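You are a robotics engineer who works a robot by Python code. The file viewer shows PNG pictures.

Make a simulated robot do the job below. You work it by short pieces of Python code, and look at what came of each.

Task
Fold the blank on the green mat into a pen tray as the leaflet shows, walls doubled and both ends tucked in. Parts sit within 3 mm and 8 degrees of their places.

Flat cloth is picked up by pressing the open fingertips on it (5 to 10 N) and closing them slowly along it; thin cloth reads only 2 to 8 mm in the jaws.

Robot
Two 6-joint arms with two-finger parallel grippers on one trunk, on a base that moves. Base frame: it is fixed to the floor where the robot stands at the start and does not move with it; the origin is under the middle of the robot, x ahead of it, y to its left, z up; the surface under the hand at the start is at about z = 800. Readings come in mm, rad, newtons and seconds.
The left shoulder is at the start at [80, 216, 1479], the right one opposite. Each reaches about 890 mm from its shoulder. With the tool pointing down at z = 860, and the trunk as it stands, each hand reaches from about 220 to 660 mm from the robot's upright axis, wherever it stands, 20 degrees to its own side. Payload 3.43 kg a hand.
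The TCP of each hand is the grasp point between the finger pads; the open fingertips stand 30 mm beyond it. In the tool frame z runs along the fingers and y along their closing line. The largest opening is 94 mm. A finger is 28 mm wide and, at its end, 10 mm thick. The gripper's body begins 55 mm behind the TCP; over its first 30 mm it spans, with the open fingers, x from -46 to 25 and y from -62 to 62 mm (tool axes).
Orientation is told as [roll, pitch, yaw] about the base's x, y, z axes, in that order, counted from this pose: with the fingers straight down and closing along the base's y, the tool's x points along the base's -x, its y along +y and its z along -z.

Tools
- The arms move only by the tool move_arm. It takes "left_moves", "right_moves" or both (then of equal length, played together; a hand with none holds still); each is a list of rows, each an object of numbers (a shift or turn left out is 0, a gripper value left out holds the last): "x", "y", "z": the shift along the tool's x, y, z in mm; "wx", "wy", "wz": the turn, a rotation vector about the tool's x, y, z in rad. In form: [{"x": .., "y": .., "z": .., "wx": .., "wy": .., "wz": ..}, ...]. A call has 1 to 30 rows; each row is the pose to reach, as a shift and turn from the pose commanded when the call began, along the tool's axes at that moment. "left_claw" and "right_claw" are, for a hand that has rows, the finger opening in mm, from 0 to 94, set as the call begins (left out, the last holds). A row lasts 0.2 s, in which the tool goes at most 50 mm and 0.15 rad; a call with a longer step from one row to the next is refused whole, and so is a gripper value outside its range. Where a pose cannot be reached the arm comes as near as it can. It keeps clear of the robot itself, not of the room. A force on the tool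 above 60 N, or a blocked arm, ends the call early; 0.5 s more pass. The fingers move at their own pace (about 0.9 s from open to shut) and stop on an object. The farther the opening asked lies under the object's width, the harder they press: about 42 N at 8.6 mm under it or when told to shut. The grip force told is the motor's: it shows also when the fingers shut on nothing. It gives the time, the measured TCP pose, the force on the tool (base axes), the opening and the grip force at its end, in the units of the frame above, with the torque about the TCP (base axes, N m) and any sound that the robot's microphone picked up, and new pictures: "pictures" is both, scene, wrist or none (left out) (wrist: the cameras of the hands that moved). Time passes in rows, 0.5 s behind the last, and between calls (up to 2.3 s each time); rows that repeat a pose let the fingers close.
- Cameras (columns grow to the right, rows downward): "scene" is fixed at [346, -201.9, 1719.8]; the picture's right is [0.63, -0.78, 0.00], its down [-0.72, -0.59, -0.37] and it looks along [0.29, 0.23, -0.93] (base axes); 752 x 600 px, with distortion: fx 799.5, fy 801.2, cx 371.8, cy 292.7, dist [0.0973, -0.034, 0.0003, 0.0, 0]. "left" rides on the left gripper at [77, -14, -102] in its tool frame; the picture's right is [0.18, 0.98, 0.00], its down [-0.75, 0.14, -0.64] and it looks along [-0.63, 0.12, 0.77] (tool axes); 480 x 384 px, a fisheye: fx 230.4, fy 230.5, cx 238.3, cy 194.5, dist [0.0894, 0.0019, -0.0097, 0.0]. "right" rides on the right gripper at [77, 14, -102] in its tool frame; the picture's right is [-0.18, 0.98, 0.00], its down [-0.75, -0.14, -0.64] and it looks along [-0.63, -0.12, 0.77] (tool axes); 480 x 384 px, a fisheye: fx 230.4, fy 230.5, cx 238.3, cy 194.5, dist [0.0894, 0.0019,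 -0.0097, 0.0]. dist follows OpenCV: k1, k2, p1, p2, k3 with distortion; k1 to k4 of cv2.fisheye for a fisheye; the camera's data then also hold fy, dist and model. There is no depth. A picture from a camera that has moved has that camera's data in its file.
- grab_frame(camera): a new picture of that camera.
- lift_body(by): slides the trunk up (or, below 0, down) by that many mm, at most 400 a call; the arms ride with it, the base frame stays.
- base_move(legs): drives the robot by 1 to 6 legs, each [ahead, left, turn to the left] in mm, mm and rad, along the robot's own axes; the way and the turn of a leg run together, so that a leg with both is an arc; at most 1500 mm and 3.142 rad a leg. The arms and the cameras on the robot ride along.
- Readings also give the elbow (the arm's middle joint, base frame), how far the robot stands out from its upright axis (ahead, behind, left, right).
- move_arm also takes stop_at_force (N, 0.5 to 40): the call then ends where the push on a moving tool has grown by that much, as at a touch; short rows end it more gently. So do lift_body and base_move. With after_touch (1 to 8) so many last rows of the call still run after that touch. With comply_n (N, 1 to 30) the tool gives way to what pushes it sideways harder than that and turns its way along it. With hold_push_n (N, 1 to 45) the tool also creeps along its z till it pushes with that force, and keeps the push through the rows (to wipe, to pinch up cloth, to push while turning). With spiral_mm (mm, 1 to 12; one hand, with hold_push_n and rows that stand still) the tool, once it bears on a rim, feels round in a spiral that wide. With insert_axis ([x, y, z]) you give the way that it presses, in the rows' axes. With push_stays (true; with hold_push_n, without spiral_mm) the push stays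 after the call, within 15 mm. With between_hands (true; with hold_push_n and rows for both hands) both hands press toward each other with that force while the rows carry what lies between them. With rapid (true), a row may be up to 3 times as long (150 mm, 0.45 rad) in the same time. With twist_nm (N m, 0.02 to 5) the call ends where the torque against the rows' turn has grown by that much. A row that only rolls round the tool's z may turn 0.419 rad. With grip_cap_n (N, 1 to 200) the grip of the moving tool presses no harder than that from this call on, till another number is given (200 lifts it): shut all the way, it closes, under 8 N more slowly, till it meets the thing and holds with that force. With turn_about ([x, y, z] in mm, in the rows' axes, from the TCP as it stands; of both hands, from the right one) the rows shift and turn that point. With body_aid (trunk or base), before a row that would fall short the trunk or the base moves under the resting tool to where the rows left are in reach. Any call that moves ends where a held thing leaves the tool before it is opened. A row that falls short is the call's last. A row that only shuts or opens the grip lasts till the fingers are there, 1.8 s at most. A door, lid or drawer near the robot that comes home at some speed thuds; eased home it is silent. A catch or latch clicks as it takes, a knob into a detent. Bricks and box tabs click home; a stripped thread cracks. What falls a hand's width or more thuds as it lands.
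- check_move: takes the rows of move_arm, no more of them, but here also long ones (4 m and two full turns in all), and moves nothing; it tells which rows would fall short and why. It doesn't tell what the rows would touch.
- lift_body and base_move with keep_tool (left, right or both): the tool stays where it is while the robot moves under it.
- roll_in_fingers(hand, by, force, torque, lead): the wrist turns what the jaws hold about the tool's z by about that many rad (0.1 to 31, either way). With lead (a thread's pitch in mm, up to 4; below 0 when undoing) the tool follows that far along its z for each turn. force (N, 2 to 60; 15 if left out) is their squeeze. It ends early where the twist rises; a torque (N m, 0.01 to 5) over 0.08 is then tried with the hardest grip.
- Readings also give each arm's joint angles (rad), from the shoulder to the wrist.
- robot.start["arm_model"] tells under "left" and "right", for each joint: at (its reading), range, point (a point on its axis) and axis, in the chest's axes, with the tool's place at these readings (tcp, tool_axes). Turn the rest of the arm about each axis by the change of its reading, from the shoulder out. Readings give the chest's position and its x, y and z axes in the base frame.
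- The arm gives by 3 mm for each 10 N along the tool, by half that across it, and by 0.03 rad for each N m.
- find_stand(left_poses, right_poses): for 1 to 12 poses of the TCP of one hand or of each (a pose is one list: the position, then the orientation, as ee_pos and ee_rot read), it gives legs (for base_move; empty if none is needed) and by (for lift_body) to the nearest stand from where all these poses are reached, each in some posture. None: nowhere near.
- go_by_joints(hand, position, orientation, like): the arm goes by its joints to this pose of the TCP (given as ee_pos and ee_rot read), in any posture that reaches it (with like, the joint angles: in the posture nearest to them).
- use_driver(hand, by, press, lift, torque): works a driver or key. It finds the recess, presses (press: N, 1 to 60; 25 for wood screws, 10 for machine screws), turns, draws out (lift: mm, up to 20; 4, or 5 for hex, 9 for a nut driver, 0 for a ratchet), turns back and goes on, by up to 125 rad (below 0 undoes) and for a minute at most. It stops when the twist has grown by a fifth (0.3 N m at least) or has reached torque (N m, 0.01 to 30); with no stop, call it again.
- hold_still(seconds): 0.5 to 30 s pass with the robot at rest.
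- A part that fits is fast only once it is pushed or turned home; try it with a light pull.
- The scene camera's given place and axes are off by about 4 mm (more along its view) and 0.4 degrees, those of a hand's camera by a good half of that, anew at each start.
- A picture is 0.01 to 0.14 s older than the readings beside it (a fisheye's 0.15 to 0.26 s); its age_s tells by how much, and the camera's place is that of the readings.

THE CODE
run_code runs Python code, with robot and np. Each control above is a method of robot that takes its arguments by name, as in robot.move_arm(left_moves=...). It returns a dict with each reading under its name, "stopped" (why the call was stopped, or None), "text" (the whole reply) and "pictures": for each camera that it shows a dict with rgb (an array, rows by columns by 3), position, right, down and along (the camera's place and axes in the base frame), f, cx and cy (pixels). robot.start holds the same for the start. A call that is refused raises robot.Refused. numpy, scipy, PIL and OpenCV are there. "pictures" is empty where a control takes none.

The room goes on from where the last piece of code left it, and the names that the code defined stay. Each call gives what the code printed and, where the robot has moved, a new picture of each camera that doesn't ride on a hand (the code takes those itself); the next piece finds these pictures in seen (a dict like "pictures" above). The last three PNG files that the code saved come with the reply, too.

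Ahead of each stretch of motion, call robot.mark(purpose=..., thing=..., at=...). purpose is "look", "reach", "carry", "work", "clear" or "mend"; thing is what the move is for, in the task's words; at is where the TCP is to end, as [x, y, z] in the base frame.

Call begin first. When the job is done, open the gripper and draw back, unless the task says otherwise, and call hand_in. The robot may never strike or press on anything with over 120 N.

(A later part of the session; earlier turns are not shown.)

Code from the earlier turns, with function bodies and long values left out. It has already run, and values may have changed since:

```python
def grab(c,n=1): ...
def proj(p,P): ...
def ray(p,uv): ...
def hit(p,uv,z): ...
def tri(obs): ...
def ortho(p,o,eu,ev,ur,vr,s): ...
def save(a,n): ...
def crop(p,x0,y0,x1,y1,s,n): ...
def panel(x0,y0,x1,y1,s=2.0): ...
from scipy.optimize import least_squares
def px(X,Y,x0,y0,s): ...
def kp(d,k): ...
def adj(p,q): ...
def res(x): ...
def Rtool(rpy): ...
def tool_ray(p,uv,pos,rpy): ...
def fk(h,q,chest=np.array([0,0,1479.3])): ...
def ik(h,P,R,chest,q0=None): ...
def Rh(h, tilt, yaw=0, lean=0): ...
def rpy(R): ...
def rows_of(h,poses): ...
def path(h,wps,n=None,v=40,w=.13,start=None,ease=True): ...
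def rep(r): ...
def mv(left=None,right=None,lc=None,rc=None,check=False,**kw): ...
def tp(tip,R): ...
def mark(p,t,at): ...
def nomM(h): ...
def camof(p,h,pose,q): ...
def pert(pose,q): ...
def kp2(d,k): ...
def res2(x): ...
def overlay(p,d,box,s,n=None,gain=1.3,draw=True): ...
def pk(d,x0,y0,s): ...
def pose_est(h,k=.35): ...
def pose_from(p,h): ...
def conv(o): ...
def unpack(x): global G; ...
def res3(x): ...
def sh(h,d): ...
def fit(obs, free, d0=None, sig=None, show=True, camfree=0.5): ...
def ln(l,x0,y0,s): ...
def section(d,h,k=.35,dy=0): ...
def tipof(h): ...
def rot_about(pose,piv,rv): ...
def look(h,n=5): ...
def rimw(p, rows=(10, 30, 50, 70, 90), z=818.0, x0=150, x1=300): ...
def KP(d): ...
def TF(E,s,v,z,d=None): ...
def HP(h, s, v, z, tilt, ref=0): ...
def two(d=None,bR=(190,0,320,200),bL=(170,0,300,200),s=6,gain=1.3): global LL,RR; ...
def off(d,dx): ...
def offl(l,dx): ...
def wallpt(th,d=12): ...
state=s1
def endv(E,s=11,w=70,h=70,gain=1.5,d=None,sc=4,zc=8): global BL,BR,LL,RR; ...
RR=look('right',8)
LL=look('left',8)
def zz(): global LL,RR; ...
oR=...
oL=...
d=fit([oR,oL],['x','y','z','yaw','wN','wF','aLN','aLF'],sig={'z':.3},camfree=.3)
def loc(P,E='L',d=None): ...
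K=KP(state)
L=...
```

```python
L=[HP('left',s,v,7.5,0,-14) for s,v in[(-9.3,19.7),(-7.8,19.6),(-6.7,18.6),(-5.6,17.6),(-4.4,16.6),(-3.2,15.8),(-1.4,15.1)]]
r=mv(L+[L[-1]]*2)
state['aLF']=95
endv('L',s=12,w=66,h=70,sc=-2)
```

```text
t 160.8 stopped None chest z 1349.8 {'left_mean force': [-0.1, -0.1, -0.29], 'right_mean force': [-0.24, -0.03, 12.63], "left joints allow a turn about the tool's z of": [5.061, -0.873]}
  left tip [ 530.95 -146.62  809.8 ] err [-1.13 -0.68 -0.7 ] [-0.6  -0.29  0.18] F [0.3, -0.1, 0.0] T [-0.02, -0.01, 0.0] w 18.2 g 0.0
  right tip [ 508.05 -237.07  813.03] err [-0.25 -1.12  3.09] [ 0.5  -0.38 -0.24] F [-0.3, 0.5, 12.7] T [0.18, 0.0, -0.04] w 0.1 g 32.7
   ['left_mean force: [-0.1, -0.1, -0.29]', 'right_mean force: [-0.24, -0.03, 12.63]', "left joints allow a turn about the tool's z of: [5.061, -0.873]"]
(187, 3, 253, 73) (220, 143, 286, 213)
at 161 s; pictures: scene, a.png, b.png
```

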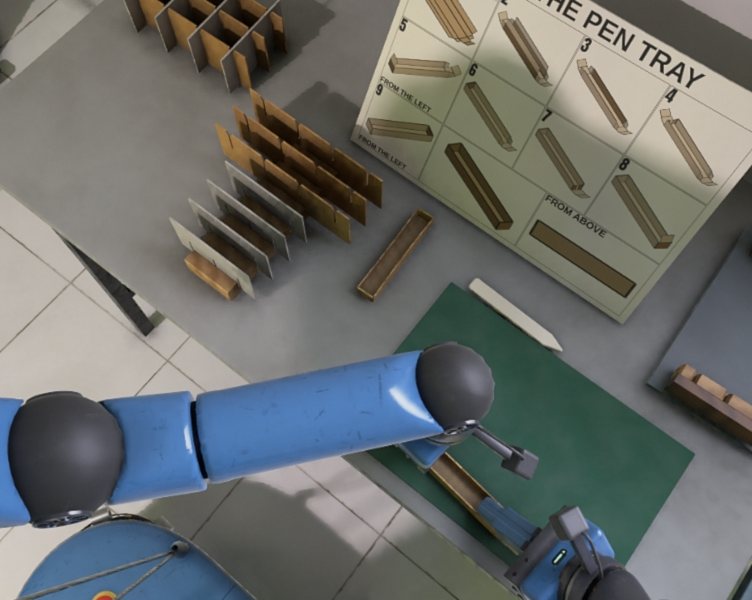

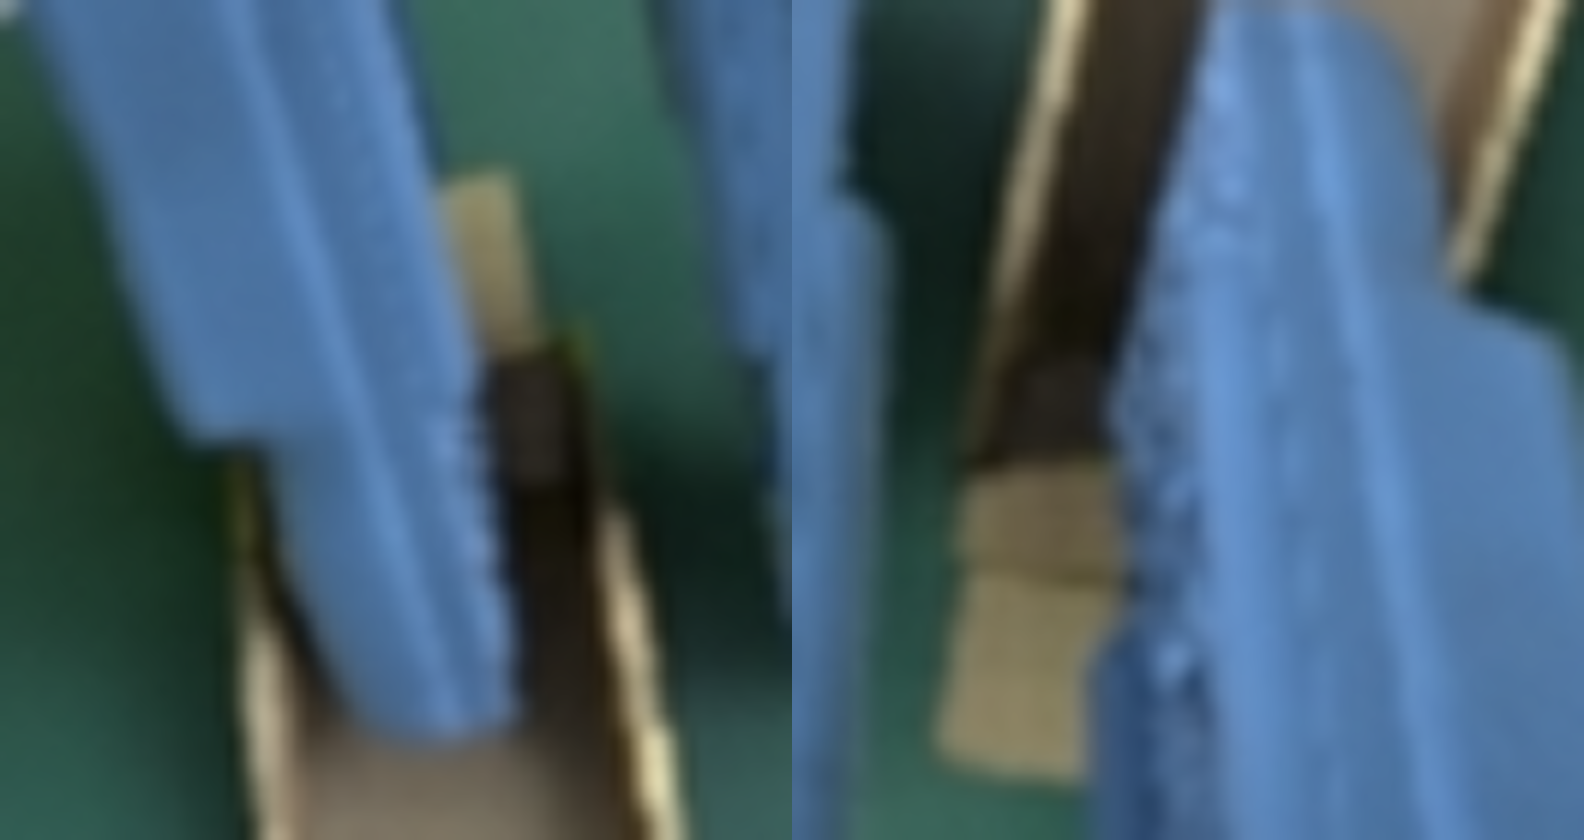

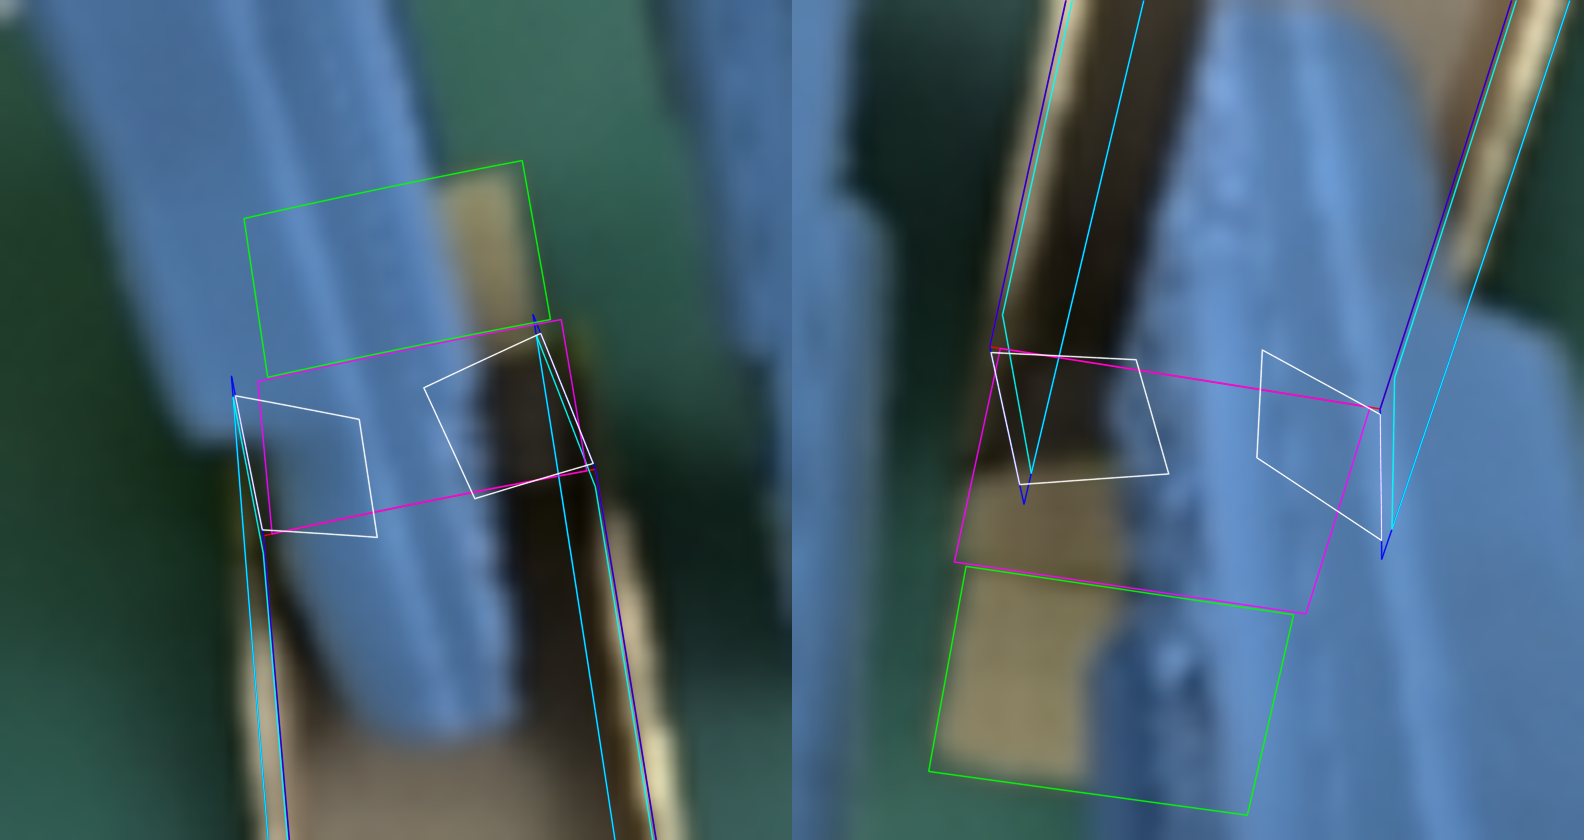

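```python
L=[HP('left',s,v,z,0,-14) for s,v,z in[(-.2,14.9,7.5),(-.2,14.9,7.5),(-4.8,13.5,7.5),(-4.8,9.5,7.5),(-2.5,9.3,7.5),(-.4,9.3,7.5),(-.4,9.3,7.5),(-3,10.5,9),(-3,11,17),(2,10,23)]]
L+=path('left',[HP('left',20,1,20,0,14)],n=3,start=L[-1],ease=False)
r=mv(L+[L[-1]]*2)
state['aLF']=state['aLN']=95;state['wF']=87;state['wN']=92
endv('L',s=14,w=56,h=60,sc=8)
```

```text
t 164.0 stopped None chest z 1349.9 {'left_mean force': [-0.19, 0.04, 0.18], 'right_mean force': [0.09, -0.3, 12.13], "left joints allow a turn about the tool's z of": [5.061, -0.873]}
  left tip [521.17 -95.16 823.1 ] err [-1.73  0.06  0.1 ] [-0.3  -0.14  0.07] F [0.0, 0.1, 0.7] T [0.02, 0.04, -0.03] w 18.2 g 0.0
  right tip [ 508.05 -236.97  813.03] err [-0.25 -1.02  3.09] [ 0.5  -0.38 -0.24] F [0.2, 1.1, 13.0] T [0.17, -0.03, 0.03] w 0.1 g 32.5
   ['left_mean force: [-0.19, 0.04, 0.18]', 'right_mean force: [0.09, -0.3, 12.13]', "left joints allow a turn about the tool's z of: [5.061, -0.873]"]
(191, 1, 247, 61) (216, 84, 272, 144)
at 164 s; pictures: scene, a.png, b.png
```

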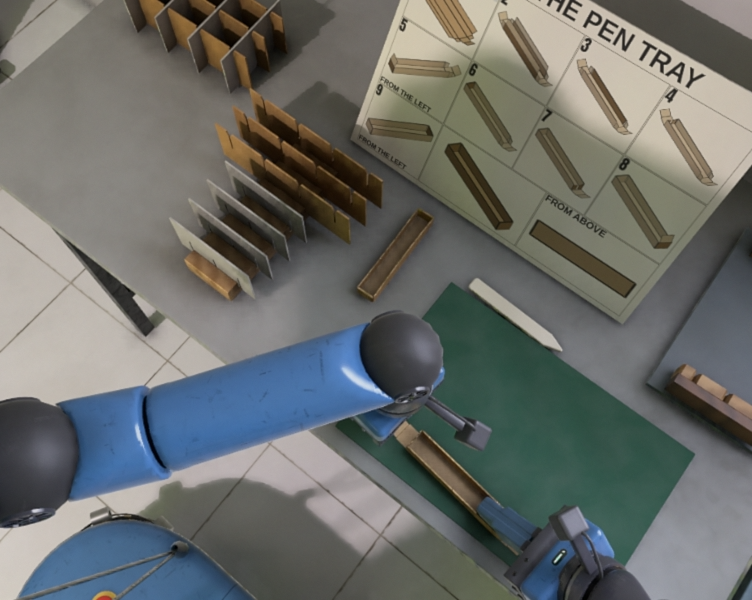

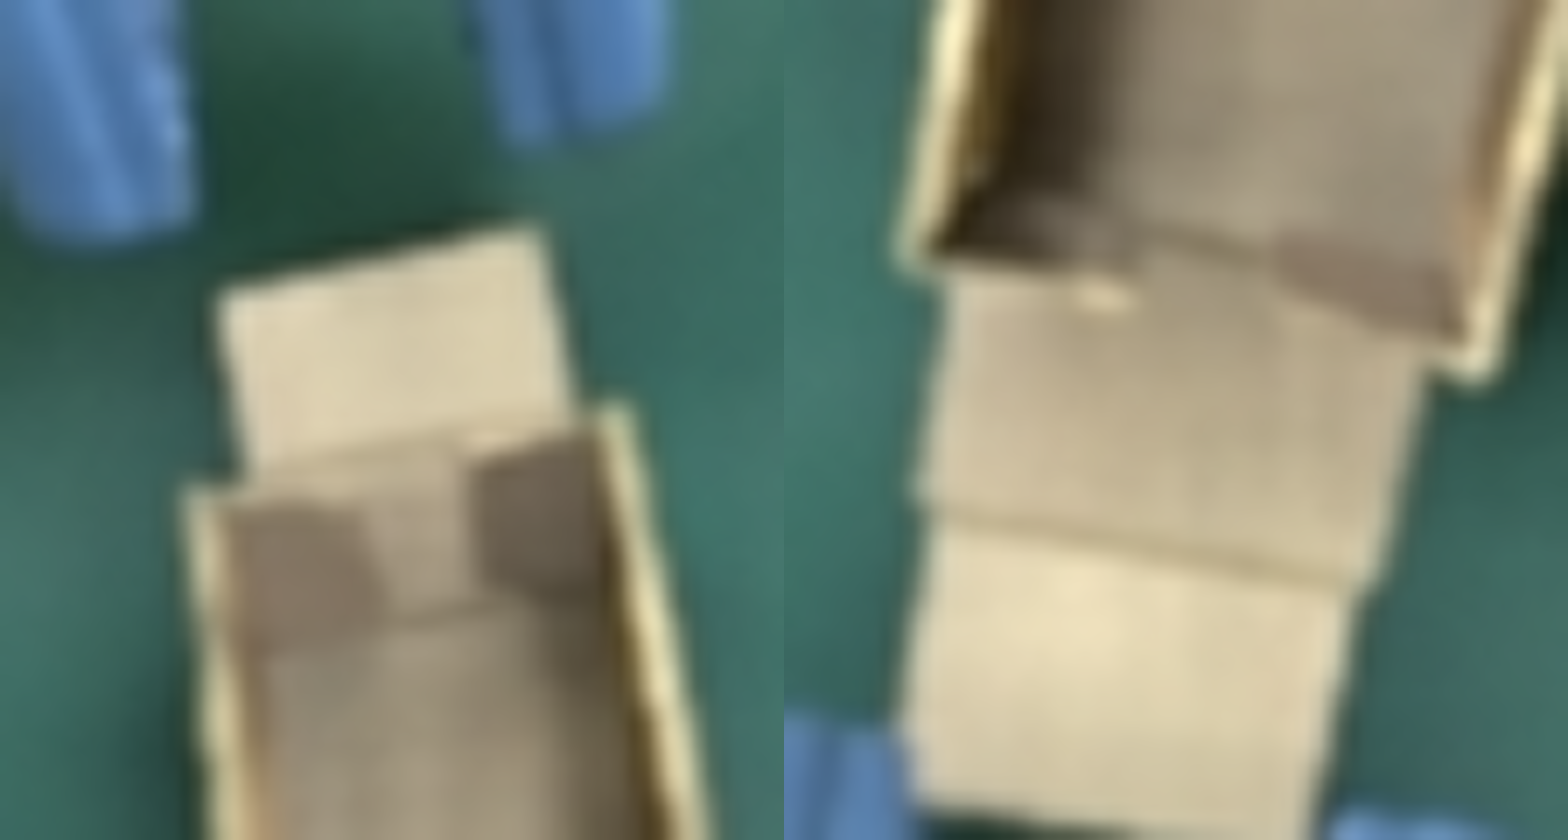

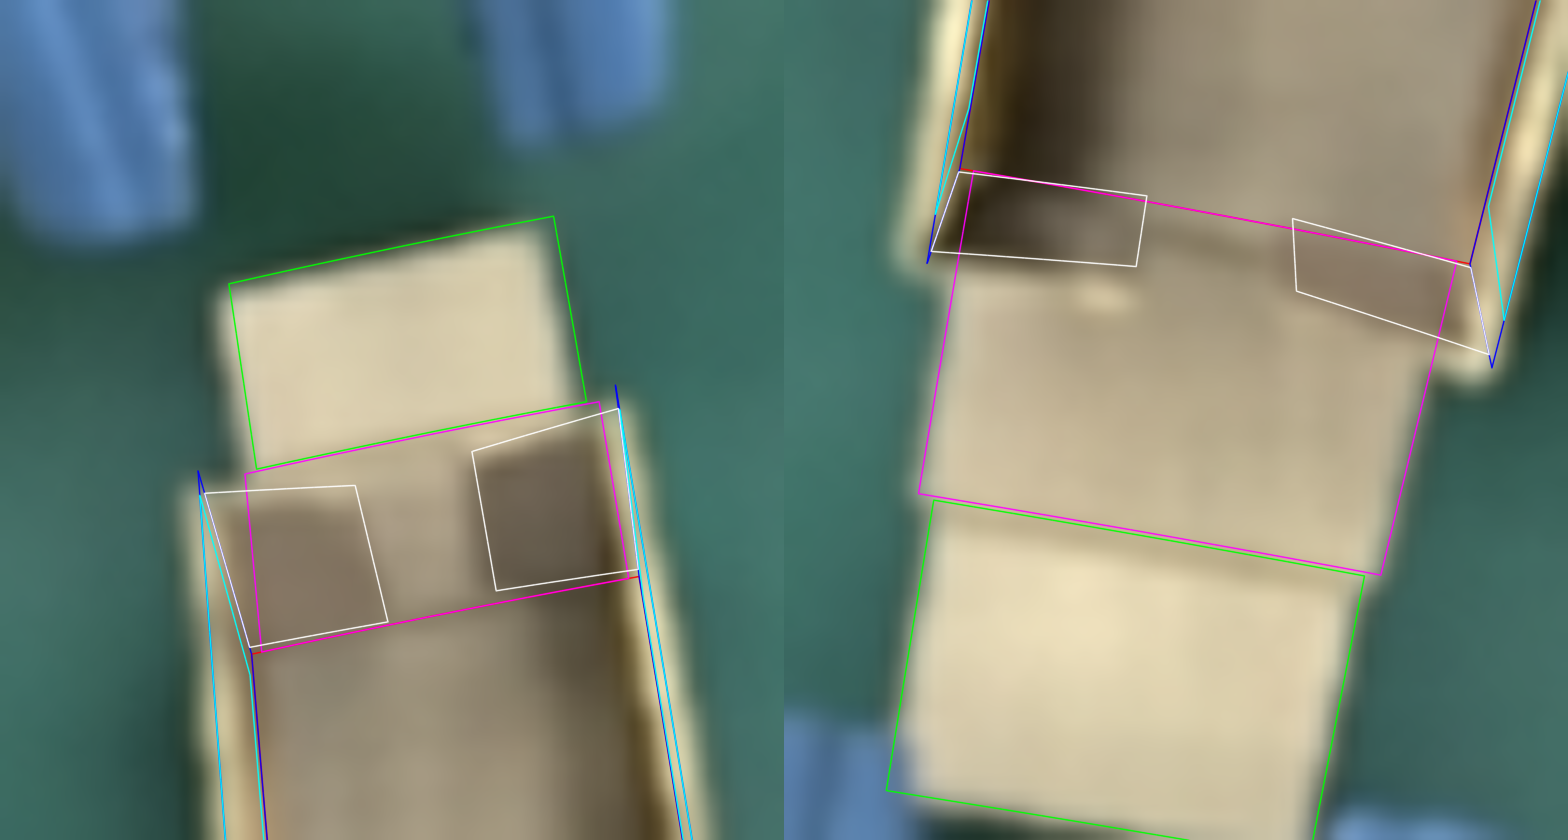

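```python
state['aLF']=91;state['wF']=84;state['wN']=91
mark('reach','left end flap',HP('left',33,1,.6,0,14)[0])
L=path('left',[HP('left',32,1,13,0,14),HP('left',34,1,6,0,14),HP('left',33.5,1,.6,0,14)],n=5)
r=mv(L+[L[-1]],lc=0)
endv('L',s=12,w=64,h=70,sc=14)
```

```text
t 165.3 stopped None chest z 1349.8 {"left joints allow a turn about the tool's z of": [5.061, -0.873]}
  left tip [524.17 -81.56 804.  ] err [-0.07  0.23  0.4 ] [-0.3  -0.14  0.07] F [-0.3, 0.2, -0.4] T [0.0, -0.03, -0.02] w 0.1 g 32.7
  right tip [ 508.05 -237.07  813.03] err [-0.25 -1.12  3.09] [ 0.5  -0.38 -0.24] F [-1.0, -0.1, 11.8] T [0.17, -0.03, 0.0] w 0.1 g 32.9
   ["left joints allow a turn about the tool's z of: [5.061, -0.873]"]
(187, 0, 251, 70) (216, 78, 280, 148)
at 165 s; pictures: scene, a.png, b.png
```

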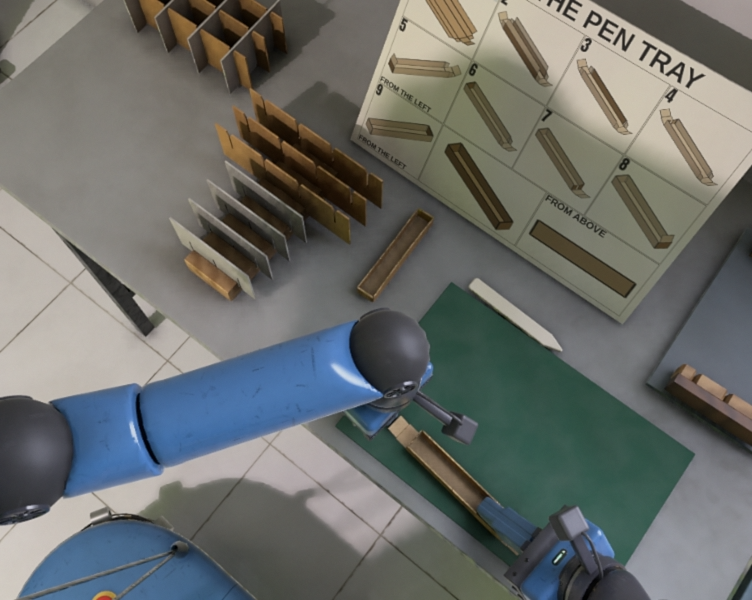

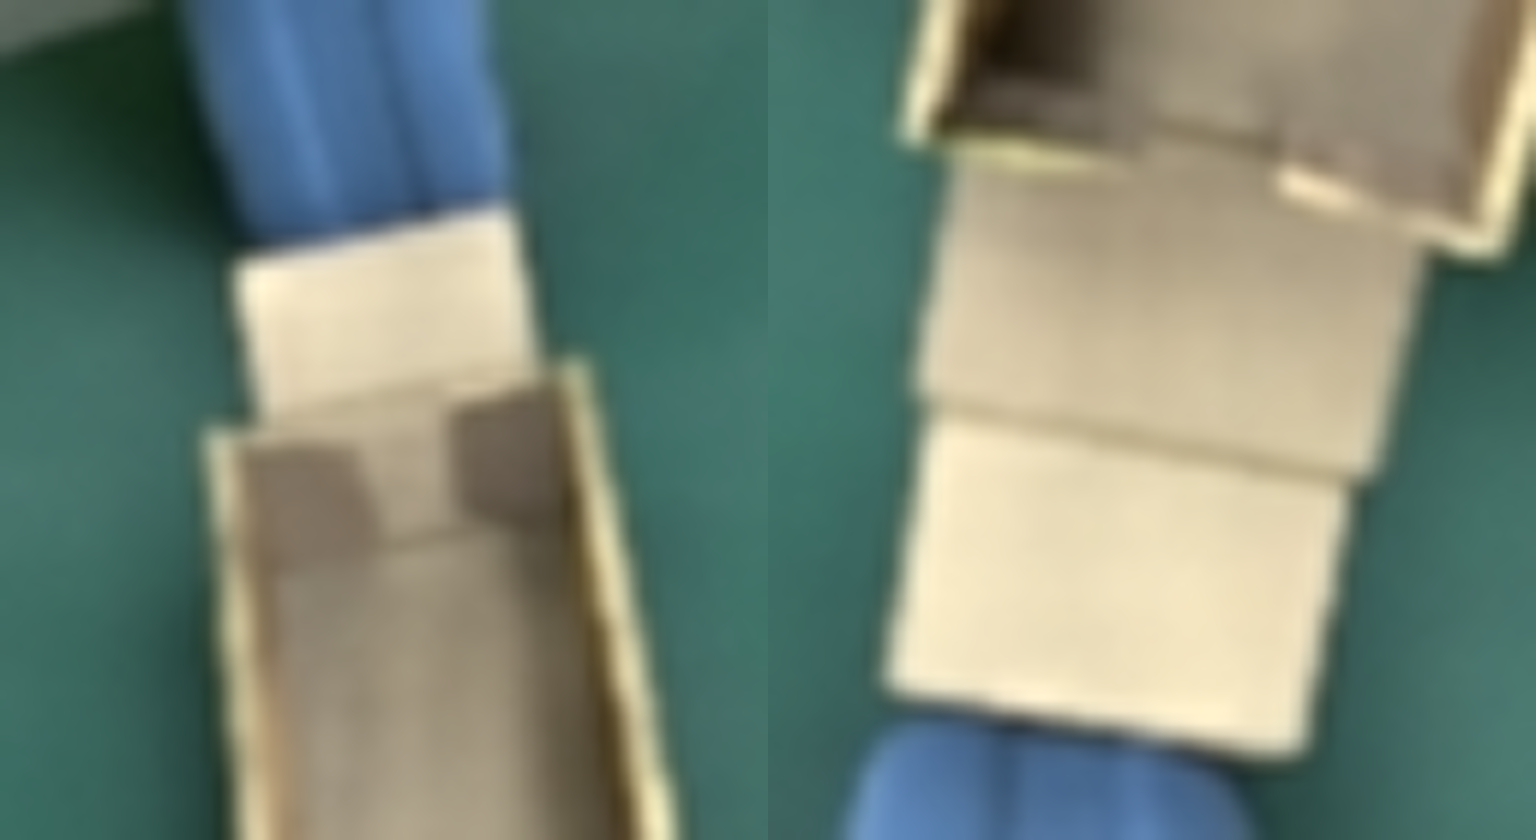

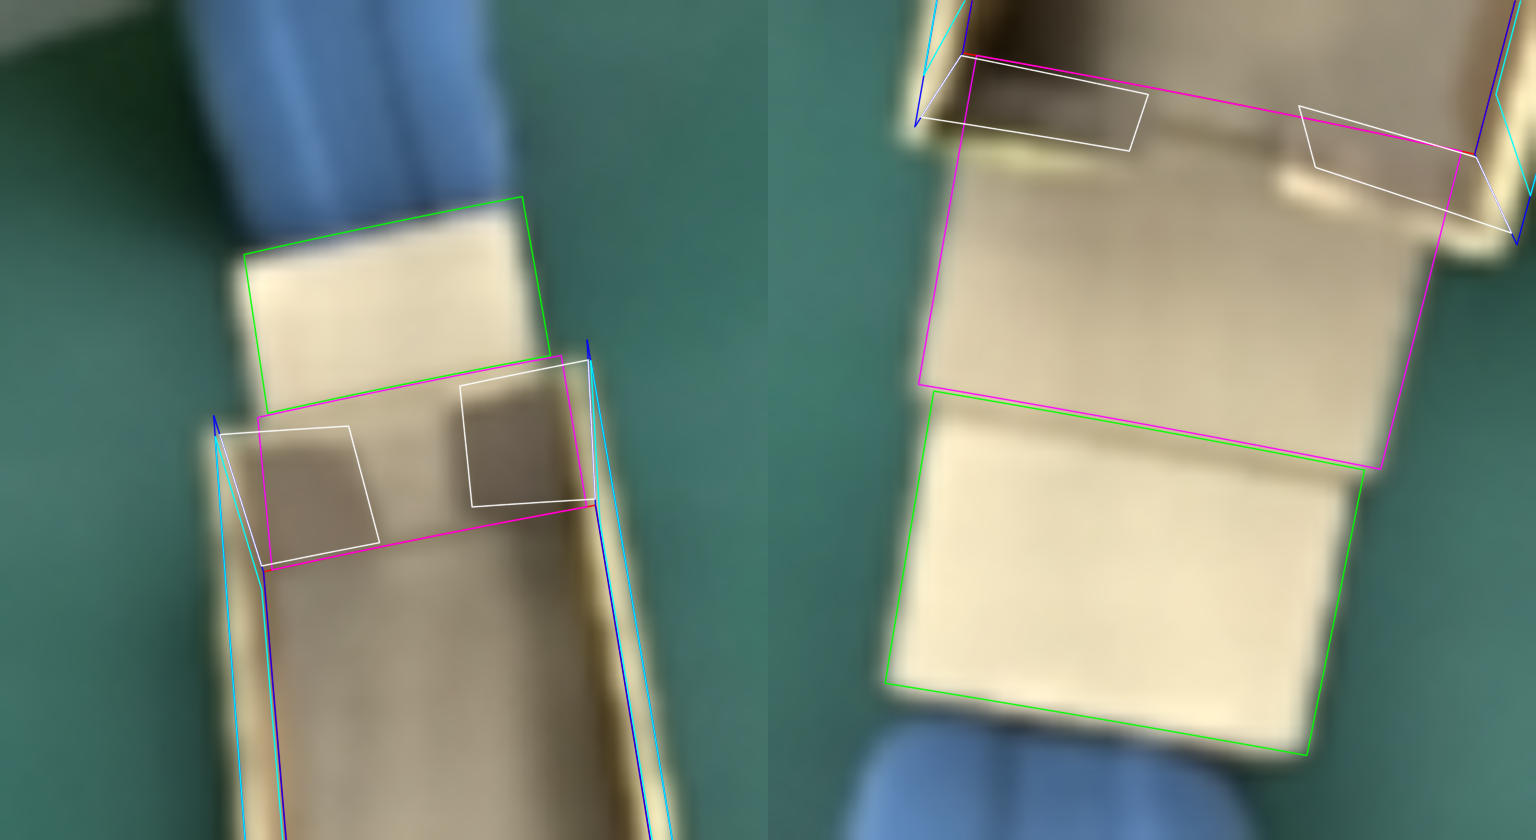

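```python
mark('work','left end wall',HP('left',1,1,16,0,14)[0])
L=[HP('left',s,.9,z,0,14) for s,z in[(31.5,.3),(30.2,.4),(29.2,2.1),(28.2,3.7),(27,5.1),(25.5,6.4),(23.8,7.3),(21.5,6.8),(19.5,5.2),(17.8,4.2)]]
r=mv(L+[L[-1]]*2)
state['tL']=85
endv('L',s=13,w=60,h=66,sc=8)
```

```text
t 167.8 stopped None chest z 1349.8 {'left_mean force': [0.16, -0.03, 0.17], 'right_mean force': [-0.13, 0.57, 12.52], "left joints allow a turn about the tool's z of": [5.061, -0.873]}
  left tip [521.63 -97.36 807.7 ] err [-1.01  0.04  0.5 ] [-0.31 -0.26  0.07] F [0.3, 0.2, -1.0] T [-0.03, 0.01, -0.03] w 0.1 g 32.4
  right tip [ 508.05 -237.07  813.03] err [-0.25 -1.12  3.09] [ 0.5  -0.38 -0.24] F [1.1, 1.0, 13.6] T [0.18, -0.01, -0.01] w 0.1 g 32.5
   ['left_mean force: [0.16, -0.03, 0.17]', 'right_mean force: [-0.13, 0.57, 12.52]', "left joints allow a turn about the tool's z of: [5.061, -0.873]"]
(189, 0, 249, 66) (214, 94, 274, 160)
at 168 s; pictures: scene, a.png, b.png
```

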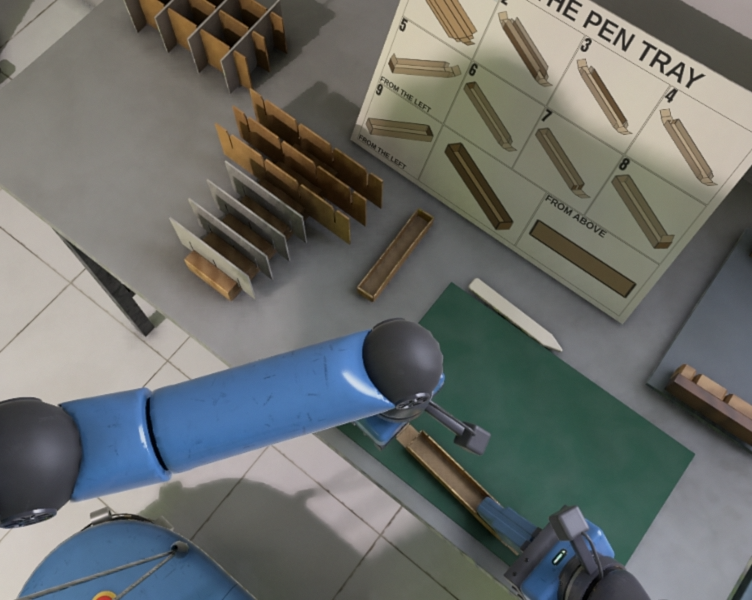

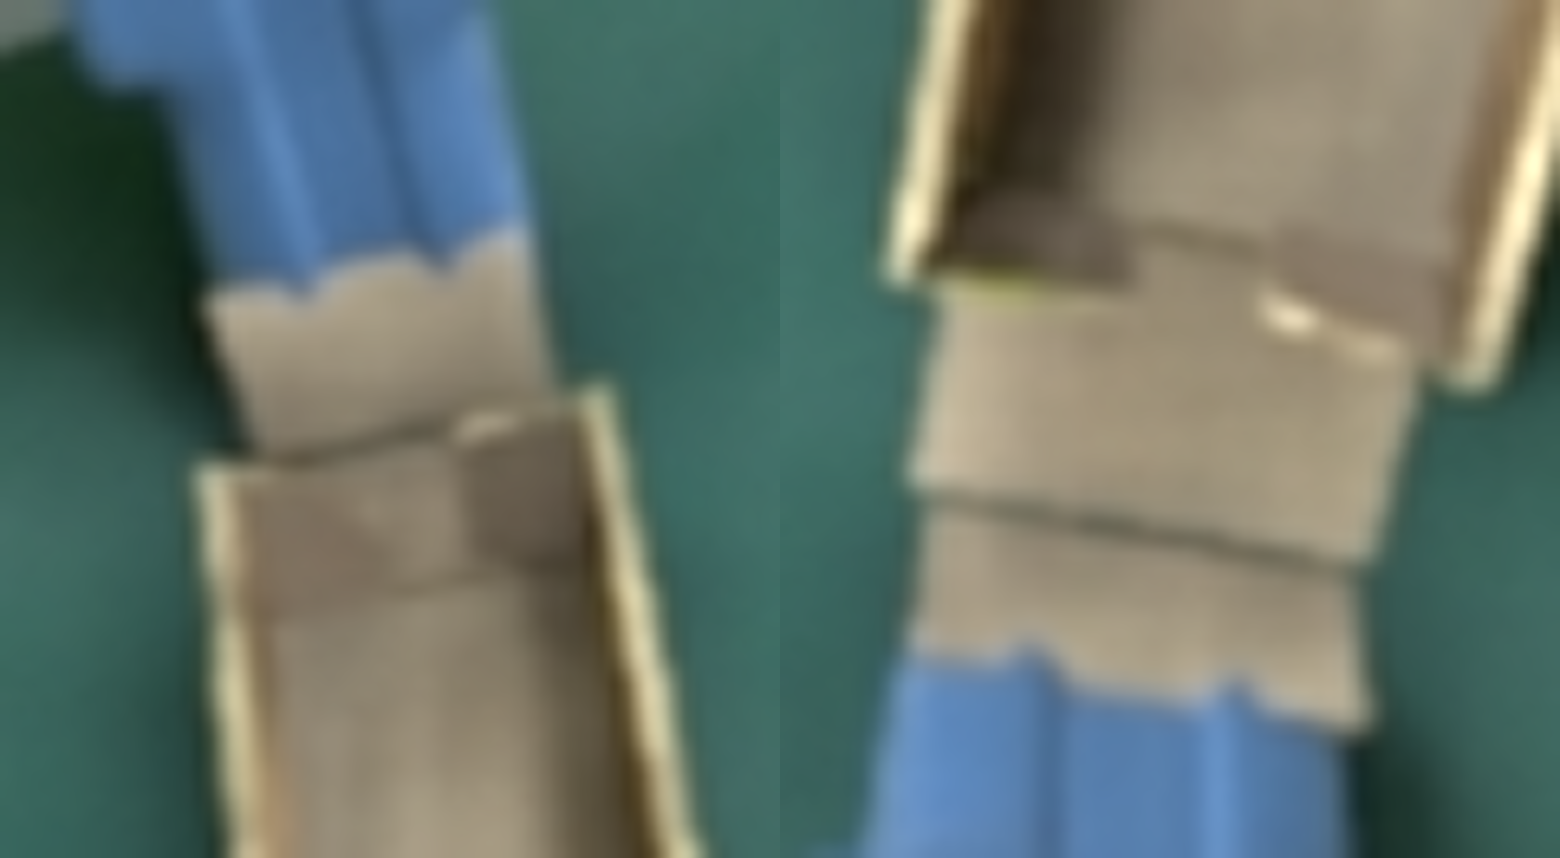

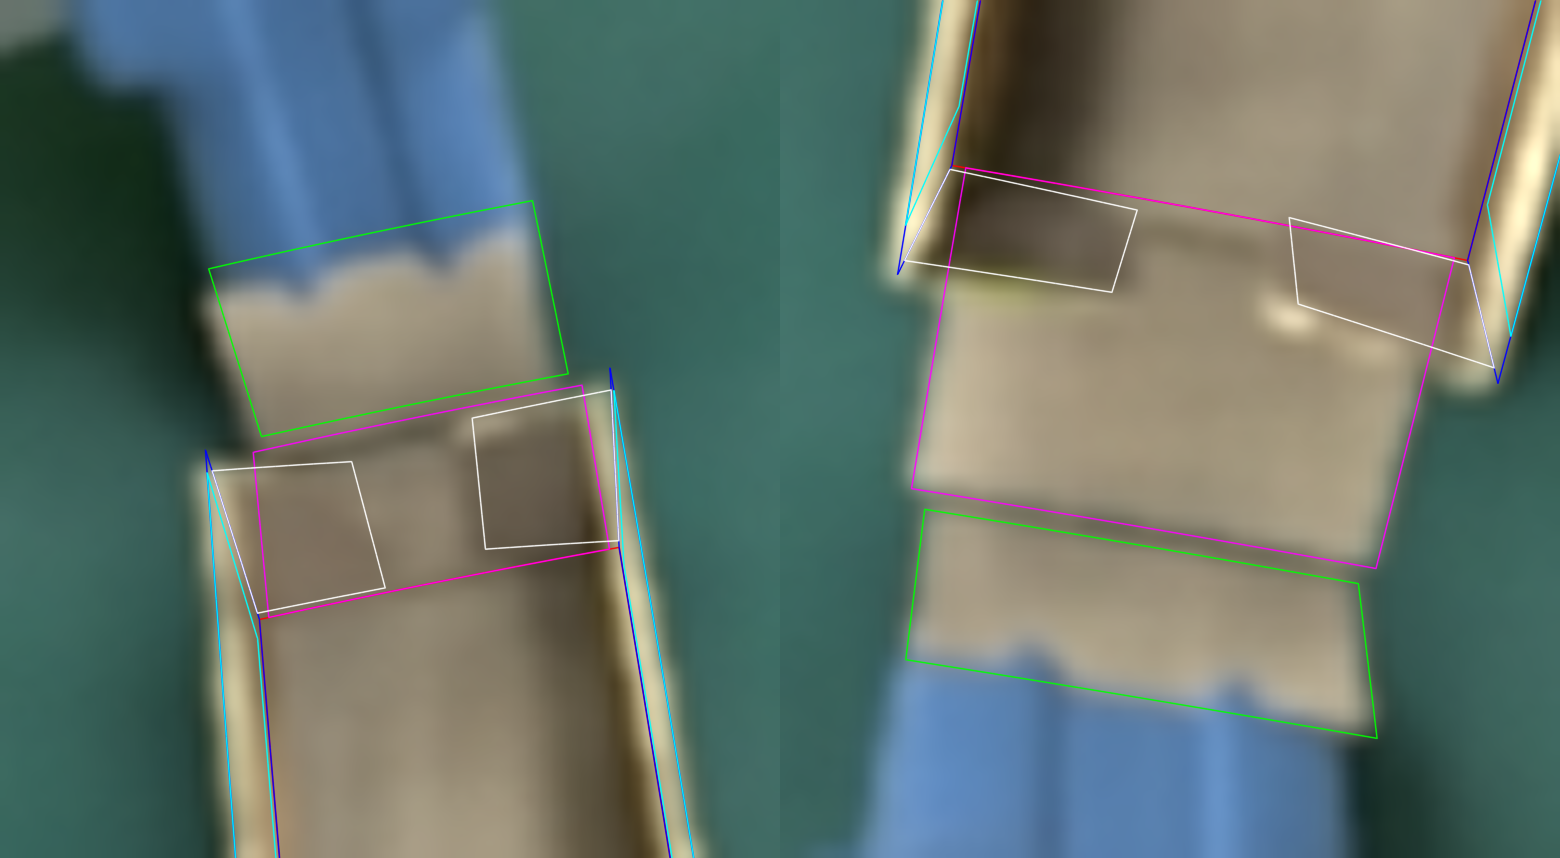

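```python
arc=lambda h,a,r=15.8,v=.8:HP(h,1+r*np.cos(np.radians(a)),v,r*np.sin(np.radians(a)),0,14)
L=[HP('left',16.9,.8,3.5,0,14)]+[arc('left',a,15.7) for a in[14,21,29,37,45]]
r=mv(L+[L[-1]]*2)
state['tL']=104;state['eL']=33
endv('L',s=13,w=60,h=66,sc=8)
```

```text
t 169.6 stopped None chest z 1349.8 {'left_mean force': [0.31, -0.22, -0.37], 'right_mean force': [-0.15, -0.5, 12.51], "left joints allow a turn about the tool's z of": [5.061, -0.873]}
  left tip [ 521.23 -103.76  815.1 ] err [-0.74 -0.7   1.  ] [-0.31 -0.26  0.07] F [0.9, -0.5, 0.5] T [0.01, 0.0, -0.04] w 0.1 g 32.2
  right tip [ 508.05 -237.07  813.03] err [-0.25 -1.12  3.09] [ 0.5  -0.38 -0.24] F [0.4, -0.7, 12.8] T [0.15, -0.07, 0.04] w 0.1 g 32.9
   ['left_mean force: [0.31, -0.22, -0.37]', 'right_mean force: [-0.15, -0.5, 12.51]', "left joints allow a turn about the tool's z of: [5.061, -0.873]"]
(189, 0, 249, 66) (212, 98, 272, 164)
at 170 s; pictures: scene, a.png, b.png
```

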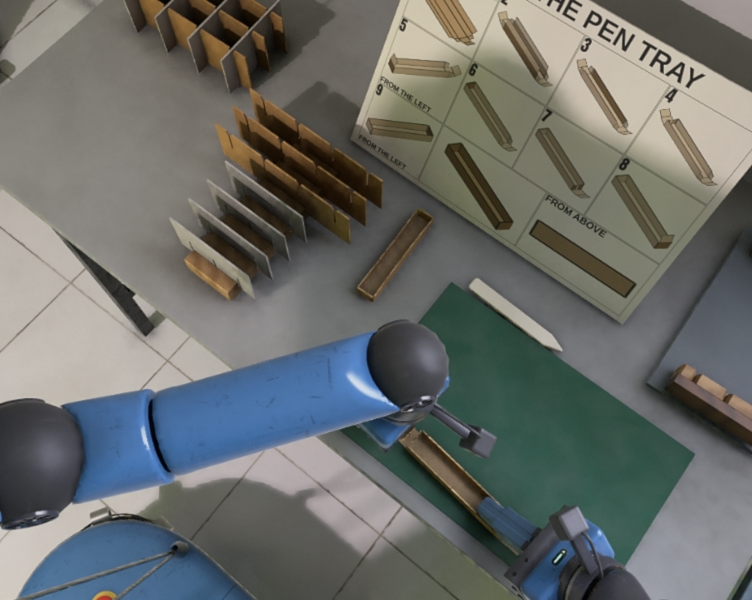

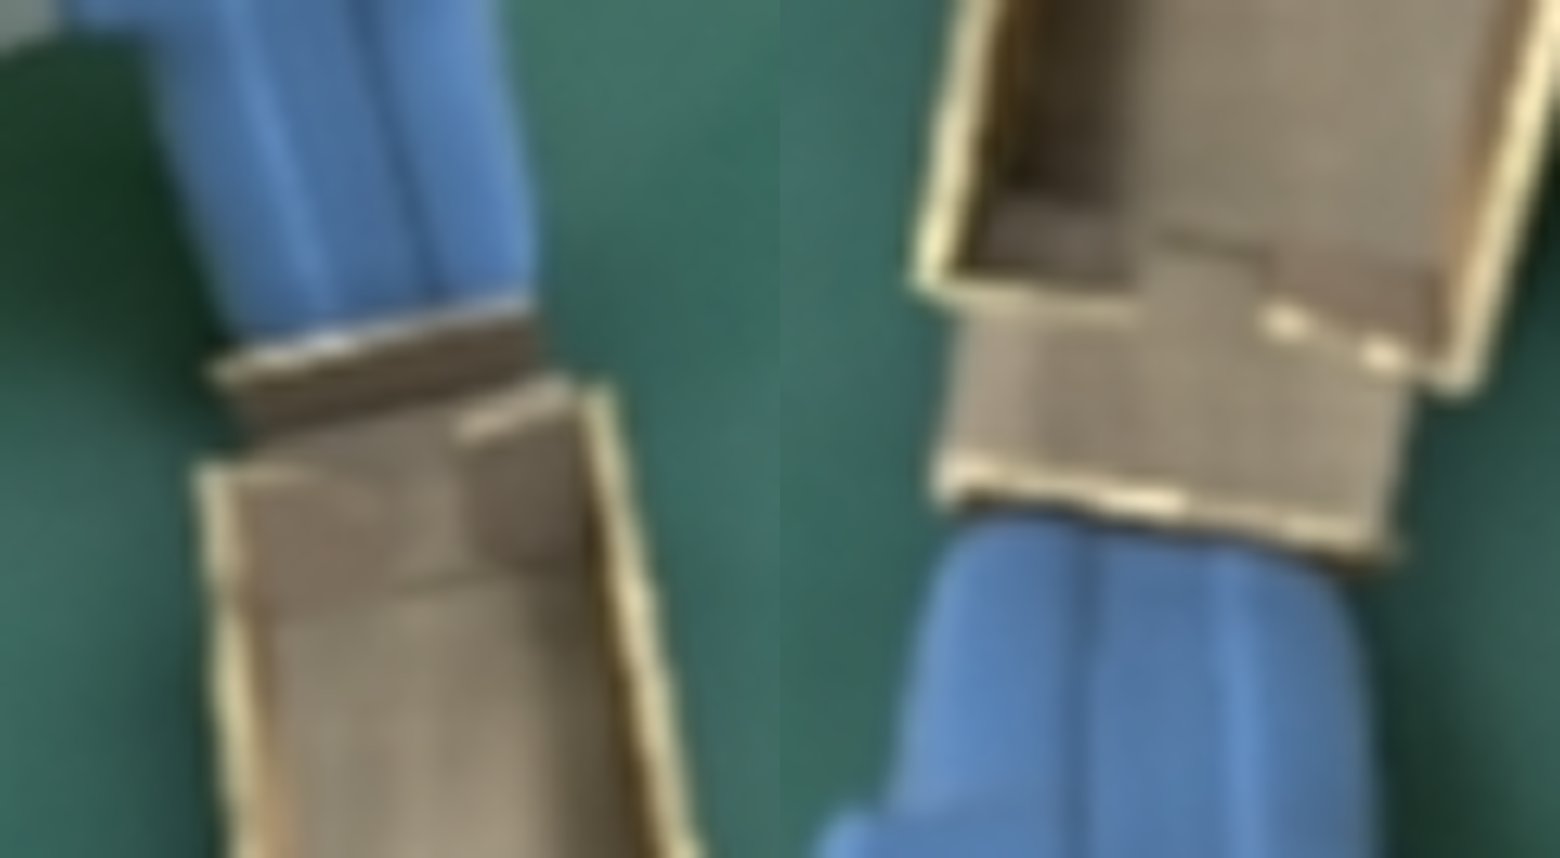

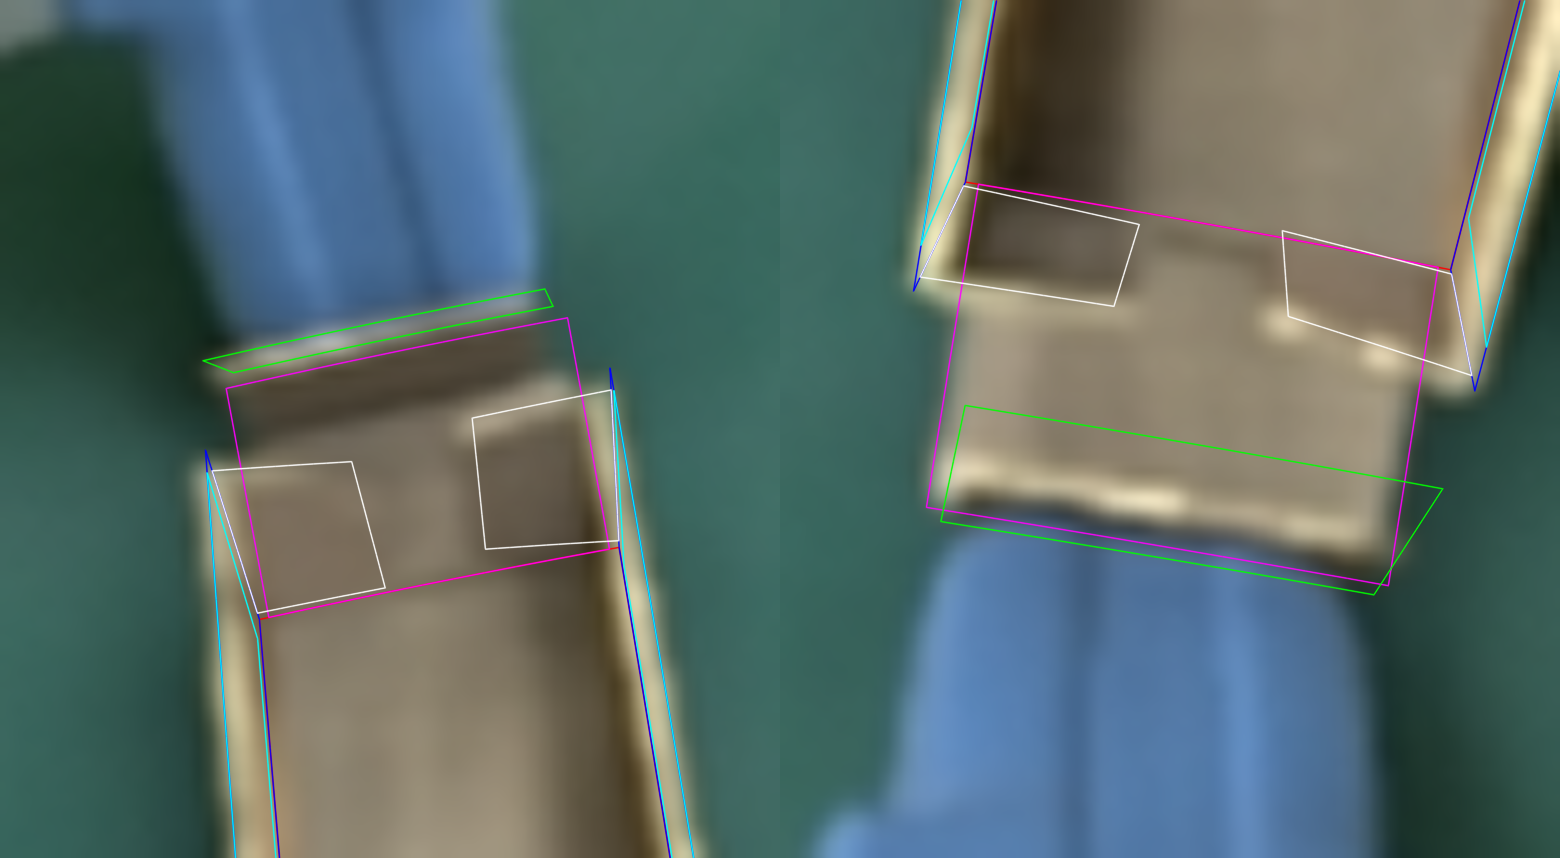

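```python
def tri2(pR,pL,E='L',v=0,dR=(0,0),dL=(0,0)):
    # a line across the tray seen in both cameras -> (s,z)
    def res(x):
        o=[]
        for p,q in((RR,pR),(LL,pL)):
            A,B=proj(p,[TF(E,x[0],-10,x[1]),TF(E,x[0],10,x[1])]);n=np.array([-(B-A)[1],(B-A)[0]]);n/=np.linalg.norm(n);o.append(n@(np.array(q)-A))
        return o
    return least_squares(res,[5,5]).x.round(1)
pr=lambda x,y,s:px(x,y,BR[0],BR[1],s); pl=lambda x,y,s:px(x-(BR[2]-BR[0])*s,y,BL[0],BL[1],s)
print('tuck tip',tri2(pr(380,335,13),pl(1150,500,13)))
print('crease',tri2(pr(400,412,13),pl(1150,525,13)))
print('base',tri2(pr(450,585,13),pl(1200,245,13)))
print('ear top',tri2(pr(475,428,13),pl(1125,315,13)))
print('finger',loc(tipof('left')))
for h,p in(('right',RR),):
    print((proj(p,[TF('L',s,0,z) for s,z in[(12.1,11.1),(16.2,.7),(16,2.7),(15.7,4)]])-BR[:2]+.5)*13)
print((proj(LL,[TF('L',s,0,z) for s,z in[(12.1,11.1),(16.2,.7),(16,2.7),(15.7,4)]])-BL[:2]+.5)*13+[780,0])
```

```text
tuck tip [ 8.5 14.3]
crease [15.9  1.5]
base [ 1.9 -2.5]
ear top [ 0.8 11.6]
finger [26.1  0.8 11.1]
[[389.83 336.92]
 [415.92 414.6 ]
 [410.42 394.76]
 [407.   383.28]]
[[1165.64  541.51]
 [1148.91  522.39]
 [1149.78  536.03]
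 [1150.99  542.12]]
at 170 s; pictures: none, as the robot has not moved
```

```python
state['eL']=7;state['tL']=113
mark('reach','left tuck flap',HP('left',10.5,.8,4.8,0,14)[0])
L=[HP('left',s,.8,z,0,14) for s,z in[(13,12),(13.5,12.5),(13.5,12.5),(13.3,12.3),(12.5,11.3),(11.3,7.5),(10.5,4.8)]]
r=mv(L,lc=30)
r=mv([L[-1]]*4,lc=0,grip_cap_n=4)
endv('L',s=12,w=66,h=66,sc=8)
```

```text
t 171.3 stopped None chest z 1349.8 {"left joints allow a turn about the tool's z of": [5.061, -0.873]}
  left tip [ 520.13 -105.56  808.7 ] err [-1.68 -0.91  0.9 ] [-0.31 -0.26  0.07] F [0.1, -0.3, -0.1] T [0.03, 0.0, 0.0] w 29.9 g 0.0
  right tip [ 508.05 -237.07  813.03] err [-0.25 -1.12  3.09] [ 0.5  -0.38 -0.24] F [-1.1, -0.2, 12.8] T [0.18, -0.01, -0.01] w 0.1 g 32.2
   ["left joints allow a turn about the tool's z of: [5.061, -0.873]"]
t 173.1 stopped None chest z 1349.8 {'left_mean force': [-0.44, 0.28, 0.08], 'right_mean force': [-0.16, -0.14, 12.53], "left joints allow a turn about the tool's z of": [5.061, -0.873]}
  left tip [ 519.84 -105.67  809.1 ] err [-2.08 -0.91  1.3 ] [-0.51 -0.47 -0.1 ] F [-0.9, 0.6, -0.5] T [0.04, 0.06, -0.04] w 20.4 g 6.0
  right tip [ 508.08 -237.07  813.03] err [-0.25 -1.12  3.09] [ 0.5  -0.42 -0.29] F [0.6, 0.0, 11.8] T [0.17, 0.02, -0.04] w 0.1 g 32.4
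   ['left_mean force: [-0.44, 0.28, 0.08]', 'right_mean force: [-0.16, -0.14, 12.53]', "left joints allow a turn about the tool's z of: [5.061, -0.873]"]
(186, 0, 252, 66) (208, 104, 274, 170)
at 173 s; pictures: scene, a.png, b.png
```

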